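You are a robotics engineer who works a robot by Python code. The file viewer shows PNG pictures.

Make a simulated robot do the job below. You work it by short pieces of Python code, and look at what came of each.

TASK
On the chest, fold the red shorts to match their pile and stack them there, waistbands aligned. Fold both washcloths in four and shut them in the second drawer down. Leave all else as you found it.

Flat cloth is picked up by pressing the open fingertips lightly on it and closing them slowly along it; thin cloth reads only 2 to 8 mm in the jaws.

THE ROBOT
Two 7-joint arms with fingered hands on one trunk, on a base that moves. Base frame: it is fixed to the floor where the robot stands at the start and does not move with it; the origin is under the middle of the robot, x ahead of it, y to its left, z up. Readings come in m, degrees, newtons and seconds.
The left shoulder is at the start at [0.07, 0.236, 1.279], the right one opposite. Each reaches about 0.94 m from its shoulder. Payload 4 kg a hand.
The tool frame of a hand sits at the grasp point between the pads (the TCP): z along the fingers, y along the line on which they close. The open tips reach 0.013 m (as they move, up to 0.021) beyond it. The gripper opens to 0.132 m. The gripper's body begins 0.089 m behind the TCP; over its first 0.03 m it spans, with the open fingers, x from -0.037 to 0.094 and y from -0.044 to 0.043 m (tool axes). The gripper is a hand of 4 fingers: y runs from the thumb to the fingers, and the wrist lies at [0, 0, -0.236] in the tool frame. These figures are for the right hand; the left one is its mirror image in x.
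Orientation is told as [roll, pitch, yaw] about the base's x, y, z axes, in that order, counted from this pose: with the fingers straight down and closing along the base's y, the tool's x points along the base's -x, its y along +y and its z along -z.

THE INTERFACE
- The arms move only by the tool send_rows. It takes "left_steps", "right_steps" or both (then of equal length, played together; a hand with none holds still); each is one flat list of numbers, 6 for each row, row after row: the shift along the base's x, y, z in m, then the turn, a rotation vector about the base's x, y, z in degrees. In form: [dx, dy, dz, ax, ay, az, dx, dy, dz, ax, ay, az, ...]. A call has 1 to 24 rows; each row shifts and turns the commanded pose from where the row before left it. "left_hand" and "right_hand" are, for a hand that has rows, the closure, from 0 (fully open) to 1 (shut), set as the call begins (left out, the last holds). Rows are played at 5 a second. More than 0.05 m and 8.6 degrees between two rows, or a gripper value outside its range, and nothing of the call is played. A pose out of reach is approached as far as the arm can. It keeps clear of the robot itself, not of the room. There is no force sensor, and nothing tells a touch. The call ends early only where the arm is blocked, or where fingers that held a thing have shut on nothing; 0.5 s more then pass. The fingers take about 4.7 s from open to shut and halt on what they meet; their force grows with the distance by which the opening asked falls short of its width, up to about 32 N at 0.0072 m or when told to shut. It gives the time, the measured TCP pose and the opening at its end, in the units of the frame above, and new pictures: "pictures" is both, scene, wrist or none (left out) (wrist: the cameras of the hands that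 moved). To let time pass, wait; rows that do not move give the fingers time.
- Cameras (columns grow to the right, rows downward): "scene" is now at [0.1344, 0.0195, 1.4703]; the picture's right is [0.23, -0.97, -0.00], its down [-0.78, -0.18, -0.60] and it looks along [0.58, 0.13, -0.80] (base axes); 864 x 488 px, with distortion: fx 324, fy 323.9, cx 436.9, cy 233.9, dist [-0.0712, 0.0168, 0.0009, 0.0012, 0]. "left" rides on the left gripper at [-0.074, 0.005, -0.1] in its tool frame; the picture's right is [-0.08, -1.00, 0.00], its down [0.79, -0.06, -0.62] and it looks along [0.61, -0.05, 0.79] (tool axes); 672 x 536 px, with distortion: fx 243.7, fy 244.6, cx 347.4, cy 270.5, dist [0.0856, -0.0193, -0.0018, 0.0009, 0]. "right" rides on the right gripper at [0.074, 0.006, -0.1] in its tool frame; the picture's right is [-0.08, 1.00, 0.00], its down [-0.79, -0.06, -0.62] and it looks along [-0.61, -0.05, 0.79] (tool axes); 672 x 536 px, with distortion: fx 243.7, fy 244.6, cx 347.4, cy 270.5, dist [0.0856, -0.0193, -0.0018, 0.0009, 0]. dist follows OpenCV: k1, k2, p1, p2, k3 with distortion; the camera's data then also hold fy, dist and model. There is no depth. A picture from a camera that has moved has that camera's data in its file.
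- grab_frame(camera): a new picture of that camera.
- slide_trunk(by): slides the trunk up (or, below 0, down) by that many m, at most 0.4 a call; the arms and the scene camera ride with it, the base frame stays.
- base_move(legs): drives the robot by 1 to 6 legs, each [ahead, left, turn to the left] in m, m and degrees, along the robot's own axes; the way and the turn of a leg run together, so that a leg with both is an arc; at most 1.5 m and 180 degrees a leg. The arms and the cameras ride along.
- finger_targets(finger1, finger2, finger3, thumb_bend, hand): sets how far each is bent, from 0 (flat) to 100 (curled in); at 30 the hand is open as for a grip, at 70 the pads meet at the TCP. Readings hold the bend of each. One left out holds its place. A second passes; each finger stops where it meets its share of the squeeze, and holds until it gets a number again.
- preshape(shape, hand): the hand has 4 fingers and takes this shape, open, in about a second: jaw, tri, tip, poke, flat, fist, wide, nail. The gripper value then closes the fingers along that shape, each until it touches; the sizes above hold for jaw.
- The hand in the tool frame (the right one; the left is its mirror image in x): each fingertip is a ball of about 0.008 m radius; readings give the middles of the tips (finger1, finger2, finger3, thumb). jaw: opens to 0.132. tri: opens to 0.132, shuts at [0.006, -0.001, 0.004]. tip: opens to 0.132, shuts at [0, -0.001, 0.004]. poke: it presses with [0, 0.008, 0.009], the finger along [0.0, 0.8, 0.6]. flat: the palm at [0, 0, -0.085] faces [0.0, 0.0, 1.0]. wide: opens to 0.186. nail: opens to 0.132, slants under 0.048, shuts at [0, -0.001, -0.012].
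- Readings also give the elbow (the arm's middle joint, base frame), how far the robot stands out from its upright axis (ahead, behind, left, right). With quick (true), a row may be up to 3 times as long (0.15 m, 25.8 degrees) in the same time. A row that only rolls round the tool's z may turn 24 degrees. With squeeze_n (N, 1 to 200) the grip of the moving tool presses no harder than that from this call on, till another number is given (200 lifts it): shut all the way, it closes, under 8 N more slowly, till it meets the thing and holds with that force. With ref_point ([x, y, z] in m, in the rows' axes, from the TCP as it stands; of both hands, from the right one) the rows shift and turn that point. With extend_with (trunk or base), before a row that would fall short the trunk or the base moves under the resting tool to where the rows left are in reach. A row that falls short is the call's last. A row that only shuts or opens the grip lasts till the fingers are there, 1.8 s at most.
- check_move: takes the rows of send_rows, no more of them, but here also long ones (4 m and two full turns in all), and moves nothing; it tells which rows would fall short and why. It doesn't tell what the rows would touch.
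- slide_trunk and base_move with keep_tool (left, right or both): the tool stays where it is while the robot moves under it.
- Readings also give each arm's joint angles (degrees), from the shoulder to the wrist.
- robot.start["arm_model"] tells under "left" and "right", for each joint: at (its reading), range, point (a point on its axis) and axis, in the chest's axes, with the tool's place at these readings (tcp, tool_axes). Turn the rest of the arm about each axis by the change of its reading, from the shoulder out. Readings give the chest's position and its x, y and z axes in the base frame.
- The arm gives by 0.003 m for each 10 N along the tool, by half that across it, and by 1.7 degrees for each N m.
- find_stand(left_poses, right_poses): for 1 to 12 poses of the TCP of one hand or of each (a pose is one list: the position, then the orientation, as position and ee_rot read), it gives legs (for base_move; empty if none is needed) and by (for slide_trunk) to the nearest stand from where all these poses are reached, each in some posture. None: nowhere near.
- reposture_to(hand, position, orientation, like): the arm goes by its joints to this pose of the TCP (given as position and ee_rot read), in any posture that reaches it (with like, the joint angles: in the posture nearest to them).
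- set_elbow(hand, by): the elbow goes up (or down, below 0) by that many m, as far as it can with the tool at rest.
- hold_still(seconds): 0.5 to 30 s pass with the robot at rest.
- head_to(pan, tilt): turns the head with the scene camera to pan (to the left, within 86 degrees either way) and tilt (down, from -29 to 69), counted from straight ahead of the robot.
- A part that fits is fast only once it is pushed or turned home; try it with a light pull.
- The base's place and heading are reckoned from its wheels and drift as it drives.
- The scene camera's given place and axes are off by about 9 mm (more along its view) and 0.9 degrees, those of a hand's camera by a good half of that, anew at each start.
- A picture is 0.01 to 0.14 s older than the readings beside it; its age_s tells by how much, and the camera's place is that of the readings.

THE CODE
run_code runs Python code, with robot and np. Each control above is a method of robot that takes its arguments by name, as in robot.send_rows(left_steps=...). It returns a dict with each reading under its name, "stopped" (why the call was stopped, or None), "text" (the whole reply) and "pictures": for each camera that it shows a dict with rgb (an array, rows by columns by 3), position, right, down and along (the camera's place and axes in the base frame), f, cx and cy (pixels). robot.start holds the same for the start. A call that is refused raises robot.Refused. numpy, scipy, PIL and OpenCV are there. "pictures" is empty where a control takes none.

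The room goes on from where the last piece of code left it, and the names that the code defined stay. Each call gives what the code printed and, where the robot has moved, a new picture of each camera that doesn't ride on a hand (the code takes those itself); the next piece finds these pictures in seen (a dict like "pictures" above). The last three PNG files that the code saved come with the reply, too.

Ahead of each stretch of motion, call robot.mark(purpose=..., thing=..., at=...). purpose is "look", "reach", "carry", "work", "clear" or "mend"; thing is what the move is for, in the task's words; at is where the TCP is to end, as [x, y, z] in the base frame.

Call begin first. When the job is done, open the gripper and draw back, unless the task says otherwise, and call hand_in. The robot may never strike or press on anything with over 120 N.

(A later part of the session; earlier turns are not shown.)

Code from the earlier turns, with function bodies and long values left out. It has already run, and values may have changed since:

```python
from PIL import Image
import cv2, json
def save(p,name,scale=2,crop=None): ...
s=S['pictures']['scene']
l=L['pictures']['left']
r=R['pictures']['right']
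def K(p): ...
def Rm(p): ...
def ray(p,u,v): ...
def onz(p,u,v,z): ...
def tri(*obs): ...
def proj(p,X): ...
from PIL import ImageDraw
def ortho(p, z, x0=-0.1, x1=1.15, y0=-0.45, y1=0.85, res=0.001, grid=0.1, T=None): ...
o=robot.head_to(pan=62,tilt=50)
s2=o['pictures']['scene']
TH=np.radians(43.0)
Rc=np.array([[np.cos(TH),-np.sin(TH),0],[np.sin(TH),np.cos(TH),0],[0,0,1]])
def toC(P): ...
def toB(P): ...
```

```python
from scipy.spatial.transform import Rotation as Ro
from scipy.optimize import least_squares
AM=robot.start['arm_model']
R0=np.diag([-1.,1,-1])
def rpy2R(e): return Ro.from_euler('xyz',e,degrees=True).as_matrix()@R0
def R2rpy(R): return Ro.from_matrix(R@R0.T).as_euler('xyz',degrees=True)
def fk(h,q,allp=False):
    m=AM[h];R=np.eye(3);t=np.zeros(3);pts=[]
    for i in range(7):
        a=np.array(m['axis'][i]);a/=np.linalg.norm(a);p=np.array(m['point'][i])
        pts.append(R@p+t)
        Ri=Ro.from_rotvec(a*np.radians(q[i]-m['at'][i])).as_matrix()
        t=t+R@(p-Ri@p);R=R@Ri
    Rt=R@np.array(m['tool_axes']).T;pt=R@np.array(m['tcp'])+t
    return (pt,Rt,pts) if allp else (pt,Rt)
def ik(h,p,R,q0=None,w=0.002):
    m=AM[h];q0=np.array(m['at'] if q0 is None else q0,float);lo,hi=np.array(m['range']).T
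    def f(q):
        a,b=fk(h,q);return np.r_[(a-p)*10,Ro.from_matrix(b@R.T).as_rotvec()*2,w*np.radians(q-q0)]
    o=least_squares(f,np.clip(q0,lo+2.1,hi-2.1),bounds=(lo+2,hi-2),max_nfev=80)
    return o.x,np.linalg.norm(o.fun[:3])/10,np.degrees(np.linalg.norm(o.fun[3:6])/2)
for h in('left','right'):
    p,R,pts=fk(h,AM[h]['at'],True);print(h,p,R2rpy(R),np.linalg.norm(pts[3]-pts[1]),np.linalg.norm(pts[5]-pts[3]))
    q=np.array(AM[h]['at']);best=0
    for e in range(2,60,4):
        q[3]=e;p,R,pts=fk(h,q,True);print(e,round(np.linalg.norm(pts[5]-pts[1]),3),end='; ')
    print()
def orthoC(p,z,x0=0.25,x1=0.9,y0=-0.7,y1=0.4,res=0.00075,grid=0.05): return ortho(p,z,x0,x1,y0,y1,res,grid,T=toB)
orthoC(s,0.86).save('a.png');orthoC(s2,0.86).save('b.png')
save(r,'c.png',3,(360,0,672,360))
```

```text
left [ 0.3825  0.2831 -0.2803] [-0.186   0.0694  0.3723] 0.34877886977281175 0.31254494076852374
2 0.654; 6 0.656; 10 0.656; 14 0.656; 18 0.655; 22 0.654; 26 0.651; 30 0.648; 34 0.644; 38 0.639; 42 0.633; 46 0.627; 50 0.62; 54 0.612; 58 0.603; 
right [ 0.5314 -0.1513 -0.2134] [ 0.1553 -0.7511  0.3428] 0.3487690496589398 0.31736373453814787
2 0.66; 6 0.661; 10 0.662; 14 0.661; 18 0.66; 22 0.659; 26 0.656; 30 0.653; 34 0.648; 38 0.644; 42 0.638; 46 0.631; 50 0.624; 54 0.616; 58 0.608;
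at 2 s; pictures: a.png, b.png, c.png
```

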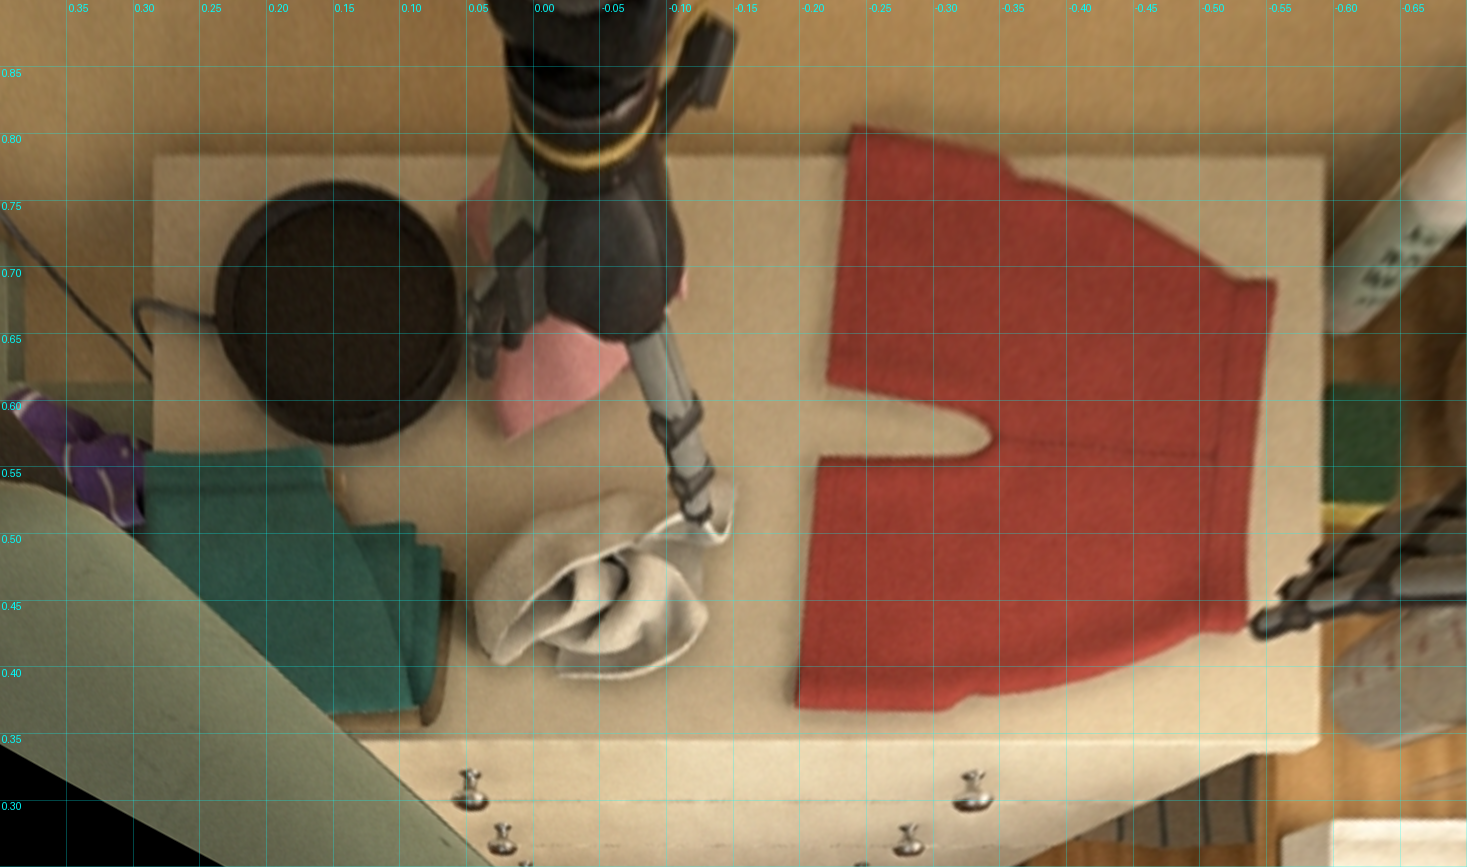

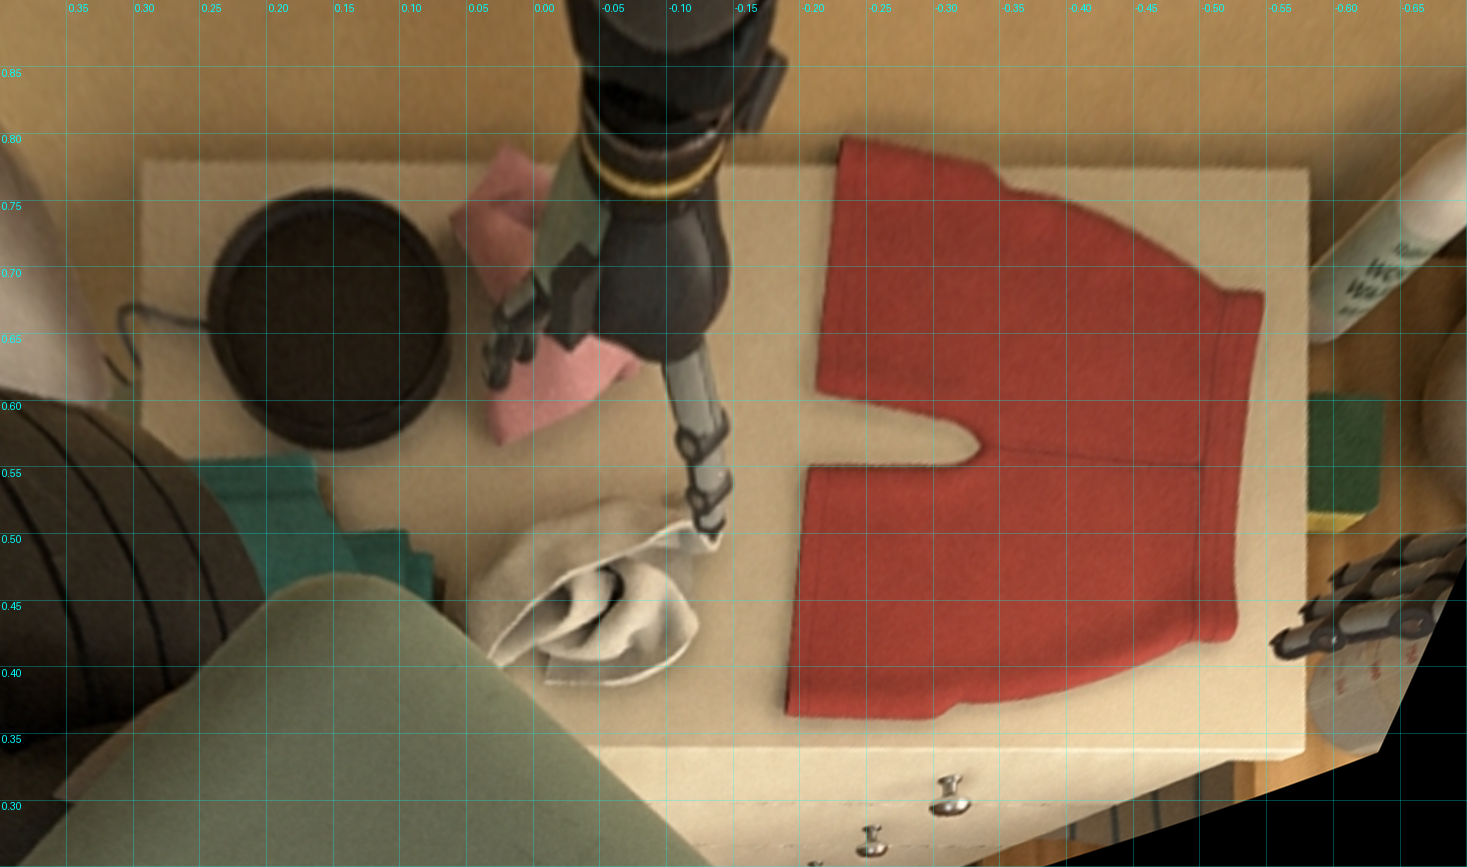

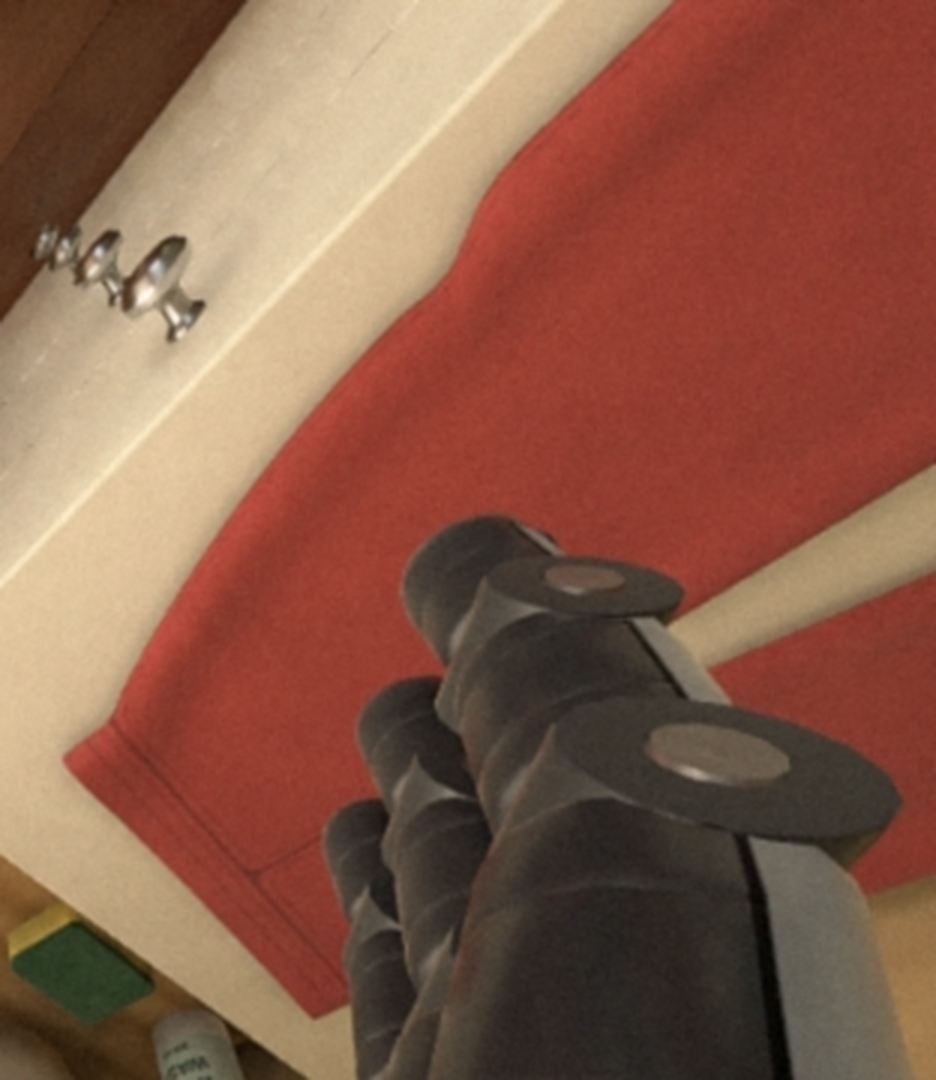

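```python
def Rz(a): return Ro.from_euler('z',a,degrees=True).as_matrix()
def Ry(a): return Ro.from_euler('y',a,degrees=True).as_matrix()
def Rx(a): return Ro.from_euler('x',a,degrees=True).as_matrix()
def handR(yaw,tilt=0,tdir=0):
    # chest frame; fingers lean by tilt toward direction tdir
    return Rz(tdir)@Ry(-tilt)@Rz(-tdir)@Rz(yaw)@R0
def test(stand,h,p,R,q0=None):
    x,y,hd,z=stand;Rb=Rz(hd)
    pp=Rb.T@(np.array(p)-[x,y,z]);q,e,a=ik(h,pp,Rb.T@R,q0)
    pts=fk(h,q,True)[2]
    return q.round(0),round(e,4),round(a,1),round(np.linalg.norm(pts[5]-pts[1]),3),(Rb@pts[3]+[x,y,z]).round(2)
qL=np.array(AM['right']['at'])
for st in [(0.015,-0.115,-22,1.278),(0.015,-0.115,-17,1.278),(0.015,-0.115,-20,1.2)]:
    print(st)
    for t in(20,30):
        print(t,'L',test(st,'left',[0.765,-0.245,0.87],handR(175,t,-5),qL))
        print(t,'R',test(st,'right',[0.67,-0.54,0.87],handR(-5,t,-5)))
    print('Lend',test(st,'left',[0.39,-0.215,0.885],handR(175,40,-5),qL))
    print('Rend',test(st,'right',[0.445,-0.52,0.885],handR(-5,40,-5)))
```

```text
(0.015, -0.115, -22, 1.278)
20 L (array([  94.,    7., -132.,   53.,  -50.,    8.,   72.]), np.float64(0.0), np.float64(0.0), np.float64(0.637), array([ 0.49, -0.04,  1.28]))
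20 R (array([  93.,   10., -132.,   49.,  -40.,   17.,   37.]), np.float64(0.0), np.float64(0.0), np.float64(0.654), array([ 0.3 , -0.52,  1.27]))
30 L (array([  95.,   10., -130.,   65.,  -48.,   -9.,   77.]), np.float64(0.0), np.float64(0.0), np.float64(0.611), array([ 0.5 , -0.02,  1.29]))
30 R (array([  93.,   18., -129.,   64.,  -32.,    1.,   37.]), np.float64(0.0), np.float64(0.0), np.float64(0.624), array([ 0.27, -0.56,  1.28]))
Lend (array([ 104.,  -21., -131.,  126.,  -82.,  -27.,  167.]), np.float64(0.0035), np.float64(2.2), np.float64(0.357), array([ 0.4 , -0.17,  1.34]))
Rend (array([  99.,   55., -135.,  121.,  -19.,  -37.,   27.]), np.float64(0.0), np.float64(0.0), np.float64(0.401), array([ 0.09, -0.69,  1.29]))
(0.015, -0.115, -17, 1.278)
20 L (array([  92.,   -3., -136.,   43.,  -49.,   15.,   71.]), np.float64(0.0), np.float64(0.0), np.float64(0.657), array([ 0.47, -0.05,  1.27]))
20 R (array([  95.,   19., -131.,   58.,  -40.,   12.,   38.]), np.float64(0.0), np.float64(0.0), np.float64(0.634), array([ 0.3 , -0.55,  1.29]))
30 L (array([  93.,    2., -132.,   57.,  -47.,   -4.,   75.]), np.float64(0.0), np.float64(0.0), np.float64(0.631), array([ 0.48, -0.02,  1.28]))
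30 R (array([  95.,   27., -129.,   70.,  -32.,   -2.,   38.]), np.float64(0.0), np.float64(0.0), np.float64(0.605), array([ 0.28, -0.58,  1.29]))
Lend (array([ 103.,  -21., -128.,  123.,  -82.,  -29.,  160.]), np.float64(0.0043), np.float64(2.8), np.float64(0.37), array([ 0.4 , -0.14,  1.33]))
Rend (array([ 104.,   61., -142.,  124.,  -16.,  -38.,   26.]), np.float64(0.0), np.float64(0.0), np.float64(0.384), array([ 0.1, -0.7,  1.3]))
(0.015, -0.115, -20, 1.2)
20 L (array([ 102.,    5., -131.,   56.,  -55.,   13.,   72.]), np.float64(0.0), np.float64(0.0), np.float64(0.627), array([ 0.48, -0.03,  1.25]))
20 R (array([ 102.,   15., -131.,   59.,  -45.,   18.,   39.]), np.float64(0.0), np.float64(0.0), np.float64(0.628), array([ 0.29, -0.54,  1.26]))
30 L (array([ 103.,    9., -130.,   68.,  -52.,   -4.,   78.]), np.float64(0.0), np.float64(0.0), np.float64(0.598), array([ 0.49, -0.01,  1.26]))
30 R (array([ 105.,   22., -132.,   73.,  -35.,    4.,   43.]), np.float64(0.0), np.float64(0.0), np.float64(0.595), array([ 0.26, -0.58,  1.26]))
Lend (array([ 118.,  -21., -120.,  133.,  -82.,  -17.,  167.]), np.float64(0.0002), np.float64(0.1), np.float64(0.325), array([ 0.37, -0.16,  1.33]))
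Rend (array([ 112.,   61., -133.,  129.,  -34.,  -33.,   37.]), np.float64(0.0), np.float64(0.0), np.float64(0.358), array([ 0.07, -0.7 ,  1.25]))
at 2 s; pictures: none, as the robot has not moved
```

```python
def ikm(h,p,R,q0):
    m=AM[h];lo,hi=np.array(m['range']).T;mid=(lo+hi)/2;hw=(hi-lo)/2
    def f(q):
        a,b=fk(h,q);return np.r_[(a-p)*20,Ro.from_matrix(b@R.T).as_rotvec()*5,0.03*((q-mid)/hw)**4]
    o=least_squares(f,np.clip(q0,lo+1.1,hi-1.1),bounds=(lo+1,hi-1),max_nfev=100)
    return o.x,np.linalg.norm(o.fun[:3])/20,np.degrees(np.linalg.norm(o.fun[3:6])/5)
def test2(stand,h,p,R,q0):
    x,y,hd,z=stand;Rb=Rz(hd)
    q,e,a=ikm(h,Rb.T@(np.array(p)-[x,y,z]),Rb.T@R,np.array(q0,float));pts=fk(h,q,True)[2]
    return f'q{q.round(0)} e{e:.4f} a{a:.1f} elbow{(Rb@pts[3]+[x,y,z]).round(2)}'
st=(0.015,-0.115,-20,1.278)
for yaw,q7 in((175,70),(-5,-110)):
  for t,td in((0,0),(20,-5),(30,-5),(40,-5),(30,-35),(45,-35)):
    print(yaw,t,td,test2(st,'left',[0.39,-0.215,0.885],handR(yaw,t,td),[90,20,-110,110,-50,0,q7]))
  print('far',test2(st,'left',[0.765,-0.245,0.87],handR(yaw,28,-5),[90,20,-110,60,-50,0,q7]))
```

```text
175 0 0 q[ 101.   13. -118.  116.  -63.   -1.  116.] e0.0000 a0.0 elbow[0.49 0.01 1.33]
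175 20 -5 q[ 105.   -3. -124.  124.  -68.  -19.  139.] e0.0000 a0.0 elbow[ 0.46 -0.07  1.35]
175 30 -5 q[ 106.  -14. -127.  126.  -74.  -24.  153.] e0.0000 a0.0 elbow[ 0.42 -0.13  1.35]
175 40 -5 q[ 103.  -22. -130.  125.  -83.  -28.  165.] e0.0038 a1.6 elbow[ 0.4  -0.17  1.33]
175 30 -35 q[ 100.    5. -126.  133.  -68.  -44.  142.] e0.0000 a0.0 elbow[ 0.48 -0.03  1.32]
175 45 -35 q[ 40.  36. -84. 136. -47. -89.  61.] e0.0000 a0.0 elbow[0.4  0.19 1.05]
far q[ 78.  14. -91.  54. -62. -30.  49.] e0.0000 a0.0 elbow[0.49 0.02 1.21]
-5 0 0 q[ 101.   12. -118.  116.  -62.   -1.  -64.] e0.0000 a0.0 elbow[0.49 0.01 1.33]
-5 20 -5 q[ 106.   -3. -124.  124.  -67.  -19.  -41.] e0.0000 a0.0 elbow[ 0.46 -0.07  1.36]
-5 30 -5 q[ 106.  -14. -128.  126.  -73.  -24.  -26.] e0.0000 a0.0 elbow[ 0.42 -0.13  1.36]
-5 40 -5 q[ 103.  -22. -130.  125.  -83.  -28.  -15.] e0.0038 a1.6 elbow[ 0.4  -0.17  1.33]
-5 30 -35 q[ 100.    4. -126.  133.  -67.  -44.  -38.] e0.0000 a0.0 elbow[ 0.48 -0.04  1.32]
-5 45 -35 q[  38.   36.  -81.  136.  -51.  -89. -117.] e0.0000 a0.0 elbow[0.4  0.19 1.05]
far q[  83.   13. -104.   56.  -59.  -21. -123.] e0.0000 a0.0 elbow[0.49 0.01 1.23]
at 2 s; pictures: none, as the robot has not moved
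```

```python
for uv in[(310,440),(385,465)]: print('wall foot',toC(onz(s2,uv[0]/2,uv[1]/2,0)))
ST={}
def upd(o):
    global last
    last=o
    if o.get('stopped'): print('STOPPED:',o['stopped'])
    return o
def leg_to(o,Xc,Yc,hd_rel):
    x,y,h=o['robot x, y, heading'];t=toB([Xc,Yc,0])[:2]-[x,y];phi=43+hd_rel-h
    d=(Rz(h+phi/2).T@np.r_[t,0])[:2]/np.sinc(np.radians(phi/2)/np.pi)
    return [float(d[0]),float(d[1]),float(phi)]
def show(o):
    for h in('left','right'):
        print(h,'C',toC(o[h+'_position']),'rpyC',R2rpy(Rc.T@rpy2R(o[h+'_ee_rot'])).round(1),'w',o[h+'_gripper_width'],'bend',o[h+'_bend'],'q',o[h+'_joint angles'])
    x,y,hd=o['robot x, y, heading'];print('t',o['t'],'base C',toC([x,y,0])[:2],round(hd-43,1),'chest z',o['chest position'][2])
robot.mark(purpose='reach',thing='the red shorts',at=list(toB([0.47,0.0,0.995])))
o=upd(robot.head_to(pan=5,tilt=52))
lg=leg_to(o,0.012,-0.11,-20);print(lg)
o=upd(robot.base_move(legs=[lg]));show(o)
s3=o['pictures']['scene'];l3=robot.grab_frame(camera='left')['pictures']['left'];r3=robot.grab_frame(camera='right')['pictures']['right']
save(s3,'s.png',2); save(l3,'l.png',1.5); save(r3,'r.png',1.5)
```

```text
wall foot [0.8099 2.1771 0.    ]
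wall foot [0.8106 1.8407 0.    ]
[0.06684744332644509, -0.085993869986121, 23.0]
left C [0.4731 0.0286 0.9946] rpyC [ -0.3   0.5 -19.1] w 0.1319 bend [30.0, 30.0, 30.0, 30.0] q [125.7, 59.0, -126.6, 133.8, -74.1, 9.6, -109.2]
right C [ 0.4693 -0.4304  1.0613] rpyC [  0.   -0.3 -19.1] w 0.1319 bend [30.0, 30.0, 30.0, 30.0] q [123.1, 26.6, -120.4, 101.1, -70.1, 25.5, 70.9]
t 5.4 base C [ 0.0127 -0.1043] -19.7 chest z 1.2782
at 5 s; pictures: scene, s.png, l.png, r.png
```

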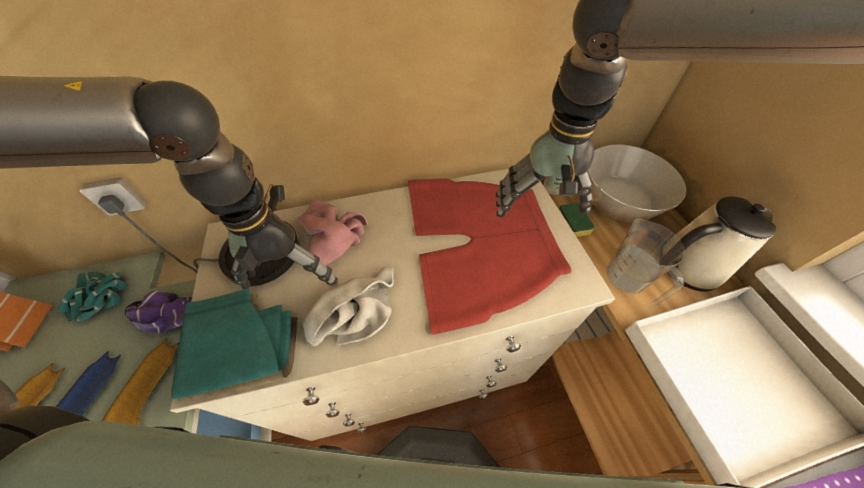

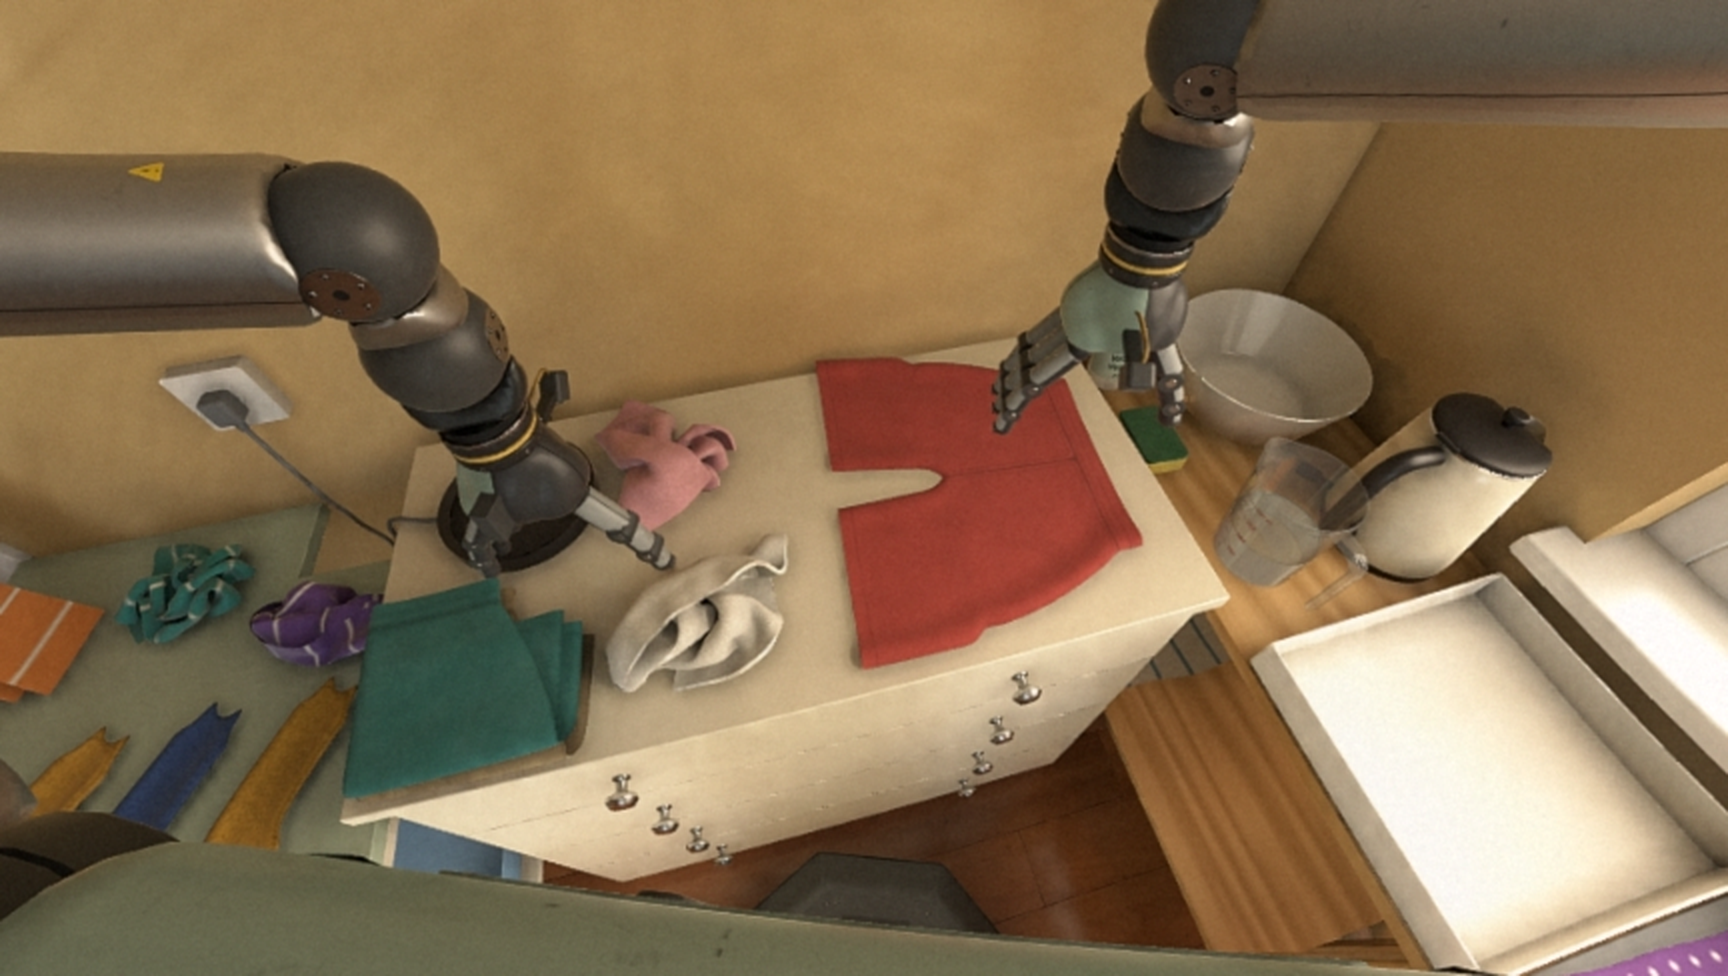

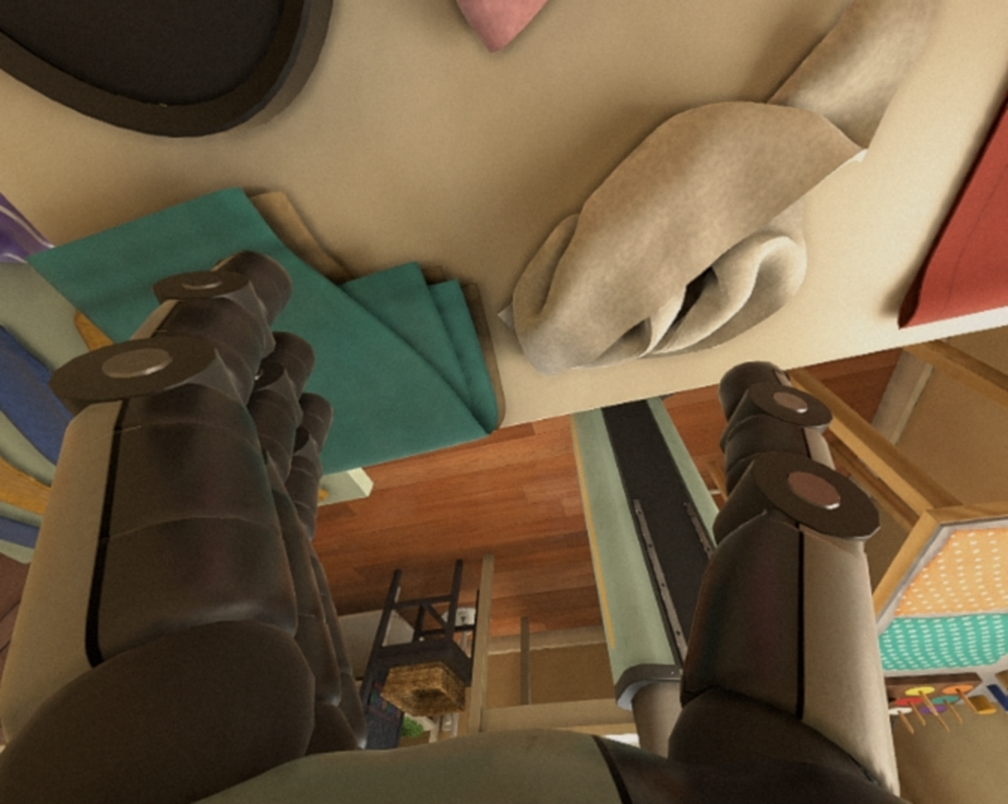

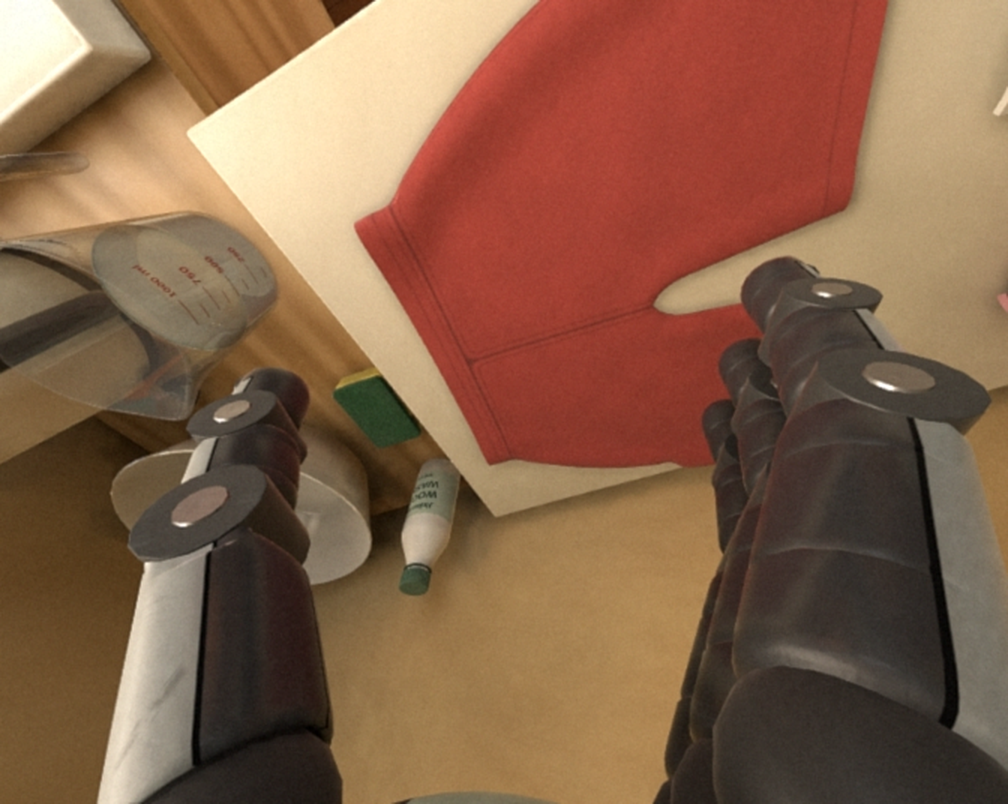

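```python
views=dict(s=(s,'scene',0,2),s2=(s2,'scene',0,2),s3=(s3,'scene',1,2),l=(l,'left',0,1.5),l3=(l3,'left',1,1.5),r=(r,'right',0,1.5),r3=(r3,'right',1,1.5))
F=dict(
A=dict(s=(1148,467),s2=(1634,940),s3=(1228,597),r=(466,370),r3=(188,132)),
B=dict(s=(947,268),s2=(1494,520),r=(707,548),r3=(496,517)),
C=dict(s=(327,503),s2=(826,360),s3=(416,447)),
D=dict(s=(1066,437),s2=(1528,803),s3=(1141,544),r=(573,379),r3=(355,224)),
E=dict(s=(963,310),s2=(1486,576),r=(697,508),r3=(490,464)),
Fh=dict(s=(848,601),s2=(1149,755),s3=(862,668),l=(837,254),l3=(899,327)),
G=dict(s=(787,468),s2=(1178,592),s3=(839,509),r3=(848,208)),
H=dict(s=(772,434),s2=(1185,550),s3=(832,471)),
I=dict(s=(728,337),s2=(1204,438),s3=(818,360)),
J=dict(s=(588,543),s2=(972,522),s3=(650,530),l=(325,221),l3=(494,52)),
Kk=dict(s=(462,610),s2=(855,494),s3=(497,578),l3=(243,188)),
Lh=dict(s=(540,622),s3=(561,611),l=(352,378),l3=(415,262)),
M=dict(s=(563,627),s3=(581,621),l=(388,377),l3=(459,281)),
N=dict(s=(992,378),s2=(1468,668),s3=(1076,458),r=(668,438),r3=(471,362)),
O=dict(s=(876,421),s2=(1300,611),s3=(943,479),r3=(654,305)),
k1R=dict(s=(994,596),s2=(1289,878),s3=(1026,691),r=(617,136)),
k2R=dict(s=(976,648),s2=(1216,897),s3=(1002,734),r=(588,128)),
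k1L=dict(s=(642,789),s3=(621,797)),k2L=dict(s=(682,815),s3=(665,823)),
WL=dict(s=(330,666),s3=(375,607),l3=(28,259)),
foot=dict(s=(1020,677),s3=(1055,761)),
)
CAL={'scene':np.zeros(6),'left':np.zeros(6),'right':np.zeros(6)}
def corr(p,c,odo=None):
    R=Rm(p).T; pos=np.array(p['position'])+R@c[:3]; R=R@Ro.from_rotvec(c[3:]).as_matrix()
    if odo is not None:
        Q=Rz(np.degrees(odo[2]));pos=Q@pos+[odo[0],odo[1],0];R=Q@R
    q=dict(p);q.update(position=pos,right=R[:,0],down=R[:,1],along=R[:,2]);return q
def px(uv,sc): return (np.array(uv,float)+0.5)/sc-0.5
names=list(F)
X0=np.array([tri(*[(views[v][0],*px(uv,views[v][3])) for v,uv in F[n].items()])[0] for n in names])
def res(x,pr=False):
    cal=dict(scene=x[:6],left=x[6:12],right=x[12:18]);odo=x[18:21];P=x[21:].reshape(-1,3);out=[]
    cams={k:corr(v[0],cal[v[1]],odo if v[2]==0 else None) for k,v in views.items()}
    for i,n in enumerate(names):
        for v,uv in F[n].items():
            e=proj(cams[v],P[i])[0]-px(uv,views[v][3]);out+=list(e/0.7)
            if pr and np.linalg.norm(e)>1.3: print(n,v,e)
    out+=list(x[:3]/0.007)+list(x[3:6]/0.011)+list(x[6:9]/0.0045)+list(x[9:12]/0.007)+list(x[12:15]/0.0045)+list(x[15:18]/0.007)+list(odo/[0.005,0.005,0.01])
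    out+=[(P[0,2]-P[1,2])/0.001,(P[0,2]-P[2,2])/0.001,P[names.index('foot'),2]/0.01]
    for n in('D','E','Fh','G','H','I','N','O'): out.append((P[names.index(n),2]-P[0,2]-0.006)/0.004)
    return np.array(out)
o_=least_squares(res,np.r_[np.zeros(21),X0.ravel()],loss='soft_l1',x_scale=0.01)
res(o_.x,True);x=o_.x;print(x[:18].reshape(3,6),x[18:21]);sd=np.sqrt(np.diag(np.linalg.inv(o_.jac.T@o_.jac)))
for n,p,e in zip(names,x[21:].reshape(-1,3),sd[21:].reshape(-1,3)): print(n,toC(p),e)
```

```text
D s2 [-1.7088  1.3702]
J s3 [-10.6098   6.3974]
Kk s2 [0.3352 2.3811]
k1R s3 [-0.074  1.347]
k1R r [1.7617 0.6109]
k2R r [1.319  0.5352]
[[ 0.0064 -0.0014 -0.011  -0.0033  0.0022  0.0012]
 [ 0.0003  0.0036  0.0011  0.0032 -0.0006  0.0014]
 [ 0.0023 -0.0009  0.0059  0.0007  0.0003  0.0037]] [-0.0008 -0.0013  0.0055]
A [ 0.339  -0.5986  0.8558] [0.0051 0.0031 0.0062]
B [ 0.7848 -0.6024  0.8558] [0.0088 0.0041 0.0062]
C [0.7845 0.2909 0.8559] [0.0045 0.0079 0.0062]
D [ 0.4182 -0.5325  0.8675] [0.0053 0.0027 0.0065]
E [ 0.6794 -0.559   0.8653] [0.0081 0.0036 0.0068]
Fh [ 0.3622 -0.2008  0.8619] [0.0028 0.0021 0.0059]
G [ 0.5513 -0.2179  0.8612] [0.0044 0.0032 0.0063]
H [ 0.6065 -0.2228  0.8621] [0.0056 0.0038 0.0072]
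I [ 0.8004 -0.2429  0.8607] [0.0078 0.0054 0.0074]
J [0.5604 0.018  0.8685] [0.0031 0.004  0.0059]
Kk [0.5439 0.1552 0.8754] [0.0028 0.0049 0.0061]
Lh [0.491  0.088  0.8745] [0.0026 0.004  0.0059]
M [0.4749 0.0677 0.8739] [0.0025 0.0038 0.0058]
N [ 0.5505 -0.5145  0.8638] [0.0063 0.0029 0.0065]
O [ 0.5668 -0.3488  0.859 ] [0.0053 0.003  0.0065]
k1R [ 0.3264 -0.38    0.7492] [0.0041 0.0021 0.008 ]
k2R [ 0.3282 -0.3815  0.5702] [0.0045 0.0023 0.0106]
k1L [0.3251 0.0671 0.7623] [0.0019 0.0071 0.018 ]
k2L [0.3305 0.0716 0.5701] [0.0023 0.0087 0.0276]
WL [0.541  0.282  0.8811] [0.003  0.006  0.0061]
foot [ 0.3642 -0.6182 -0.0004] [0.0057 0.0042 0.01  ]
at 5 s; pictures: none, as the robot has not moved
```

```python
CAL=dict(scene=x[:6].copy(),left=x[6:12].copy(),right=x[12:18].copy());ZT=0.856
def cam(n,o=None):
    p=(o['pictures'][n] if o is not None and n in o.get('pictures',{}) else robot.grab_frame(camera=n)['pictures'][n])
    q=corr(p,CAL[n]);q['raw']=p;return q
CMD={}
def sync(o,hs=('left','right')):
    for h in hs: CMD[h]=(toC(o[h+'_position']),Rc.T@rpy2R(o[h+'_ee_rot']))
sync(last)
def rows_of(h,poses):
    p,R=CMD[h];out=[]
    for p2,R2 in poses:
        d=toB(np.array(p2)-p);w=toB(Ro.from_matrix(R2@R.T).as_rotvec(degrees=True))
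        out+=[float(v) for v in np.r_[d,w]];p,R=np.array(p2,float),R2
    return out
def go(left=None,right=None,lh=None,rh=None,check=False,pics=None,**kw):
    a={}
    if left is not None: a['left_steps']=rows_of('left',left)
    if right is not None: a['right_steps']=rows_of('right',right)
    for k,v in a.items():
        v=np.array(v).reshape(-1,6);m=(np.linalg.norm(v[:,:3],axis=1).max(),np.linalg.norm(v[:,3:],axis=1).max())
        if check: print(k,len(v),'rows, max step',np.round(m,3))
    if check:
        print(robot.check_move(**a)['text']);return
    if lh is not None: a['left_hand']=float(lh)
    if rh is not None: a['right_hand']=float(rh)
    if pics: a['pictures']=pics
    o=upd(robot.send_rows(**a,**kw))
    if left is not None: CMD['left']=(np.array(left[-1][0],float),left[-1][1])
    if right is not None: CMD['right']=(np.array(right[-1][0],float),right[-1][1])
    for h,ps in(('left',left),('right',right)):
        if ps is not None:
            e=toC(o[h+'_position'])-CMD[h][0];ea=Ro.from_matrix(Rc.T@rpy2R(o[h+'_ee_rot'])@CMD[h][1].T).as_rotvec(degrees=True)
            print(h,'at',toC(o[h+'_position']),'err mm',(e*1000).round(1),'deg',ea.round(1),'w',o[h+'_gripper_width'],'bend',o[h+'_bend'],'t',o['t'])
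    if o.get('stopped'): print(o['text'])
    return o
def ease(n,k=0.6):
    t=np.arange(1,n+1)/n;return (1-k)*t+k*(0.5-0.5*np.cos(np.pi*t))
def bez(pts,t):
    P=[np.array(p,float) for p in pts]
    while len(P)>1: P=[(1-t)*a+t*b for a,b in zip(P[:-1],P[1:])]
    return P[0]
def line(h,p,R=None,n=5,via=(),k=0.6):
    p0,Ra=CMD[h];R=Ra if R is None else R;w=Ro.from_matrix(R@Ra.T).as_rotvec()
    return [(bez([p0,*via,p],t),Ro.from_rotvec(w*t).as_matrix()@Ra) for t in ease(n,k)]
def clos(w): return 1-w/0.132
def tips(o,h):
    return toC(o[h+'_position'])+np.array(o[h+'_fingertips'])@(Rc.T@rpy2R(o[h+'_ee_rot'])).T
RL=handR(174.5,27,-5.5);RR=handR(-5.5,27,-5.5)
hL=np.array([0.745,-0.273,0.925]);hR=np.array([0.645,-0.519,0.925])
n=24
pl=[(bez([CMD['left'][0],[0.6,-0.2,1.02],hL],t),handR(-19.1+193.6*u,27*u,-5.5)) for t,u in zip(ease(n),np.arange(1,n+1)/n)]
pr=line('right',hR,RR,n,via=[[0.58,-0.52,1.03]])
go(pl,pr,check=True)
```

```text
left_steps 24 rows, max step [0.024 8.239]
right_steps 24 rows, max step [0.013 1.67 ]
every row is in reach
left fingertips at the last pose, as now bent (base frame): [[0.761, 0.238, 0.911], [0.777, 0.25, 0.922], [0.794, 0.263, 0.932], [0.686, 0.369, 0.923]]
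right fingertips at the last pose, as now bent (base frame): [[0.765, 0.107, 0.911], [0.782, 0.119, 0.921], [0.798, 0.132, 0.932], [0.872, 0.001, 0.922]]
at 5 s; pictures: scene
```

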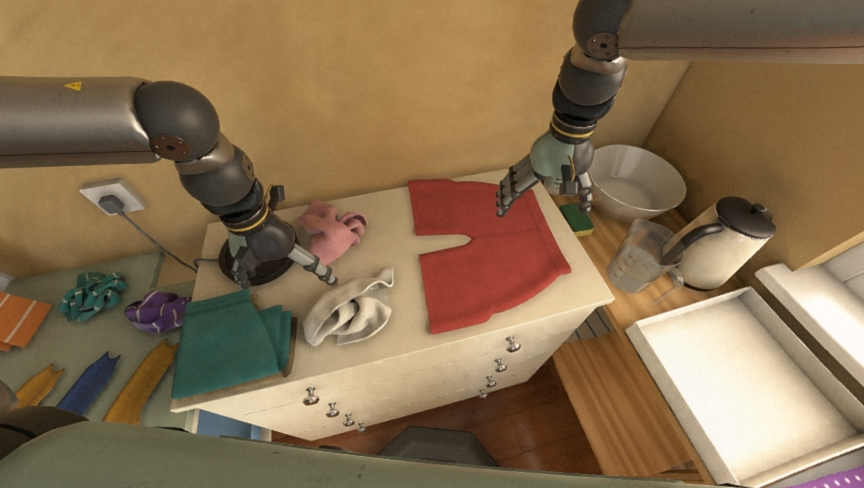

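```python
robot.mark(purpose='reach',thing='the red shorts',at=list(toB(hR)))
o=upd(robot.preshape(shape='tip',hand='left'));o=upd(robot.preshape(shape='tip',hand='right'))
print(o['left_fingertips'],o['left_bend'])
o=go(pl,pr,lh=clos(0.045),rh=clos(0.045),pics='both');show(o)
print(o['left_fingertips'],o['right_fingertips']);print(tips(o,'left'),tips(o,'right'))
o4=o;s4,l4,r4=cam('scene',o),cam('left',o),cam('right',o)
save(s4,'s.png',4,(330,60,660,340)); save(l4,'l.png',1.5); save(r4,'r.png',1.5)
```

```text
[[-0.0228, 0.104, -0.0121], [0.0001, 0.0738, 0.0048], [0.0233, 0.1032, -0.0121], [0.0004, -0.076, 0.004]] [1.0, 30.0, 1.0, 30.0]
left at [ 0.7437 -0.2736  0.9259] err mm [-1.3 -0.6  0.9] deg [ 0.3 -0.1 -0.2] w 0.0445 bend [1.0, 57.0, 1.0, 57.0] t 13.2
right at [ 0.6438 -0.5196  0.9258] err mm [-1.2 -0.6  0.8] deg [ 0.1  0.2 -0.2] w 0.0456 bend [0.0, 56.0, 0.0, 56.0] t 13.2
left C [ 0.7437 -0.2736  0.9259] rpyC [ -0.3  27.1 174.2] w 0.0445 bend [1.0, 57.0, 1.0, 57.0] q [90.1, 9.1, -104.2, 59.9, -66.3, -17.8, 64.3]
right C [ 0.6438 -0.5196  0.9258] rpyC [  0.1 -26.8  -5.7] w 0.0456 bend [0.0, 56.0, 0.0, 56.0] q [100.4, 27.6, -122.3, 78.6, -43.5, -2.8, 39.8]
t 13.2 base C [ 0.0126 -0.1043] -19.7 chest z 1.2781
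[[-0.0233, 0.1023, -0.0122], [0.0, 0.0293, 0.0052], [0.0226, 0.102, -0.0125], [0.0007, -0.032, 0.0039]] [[0.0225, 0.1028, -0.0129], [-0.0004, 0.0309, 0.0042], [-0.0228, 0.1032, -0.0133], [0.0, -0.0336, 0.0039]]
[[ 0.7074 -0.3728  0.9257]
 [ 0.7432 -0.303   0.9211]
 [ 0.748  -0.3766  0.9468]
 [ 0.7492 -0.242   0.9229]] [[ 0.6282 -0.4147  0.9273]
 [ 0.6491 -0.489   0.9223]
 [ 0.6683 -0.4183  0.9481]
 [ 0.6423 -0.5532  0.9223]]
at 13 s; pictures: scene, s.png, l.png, r.png
```

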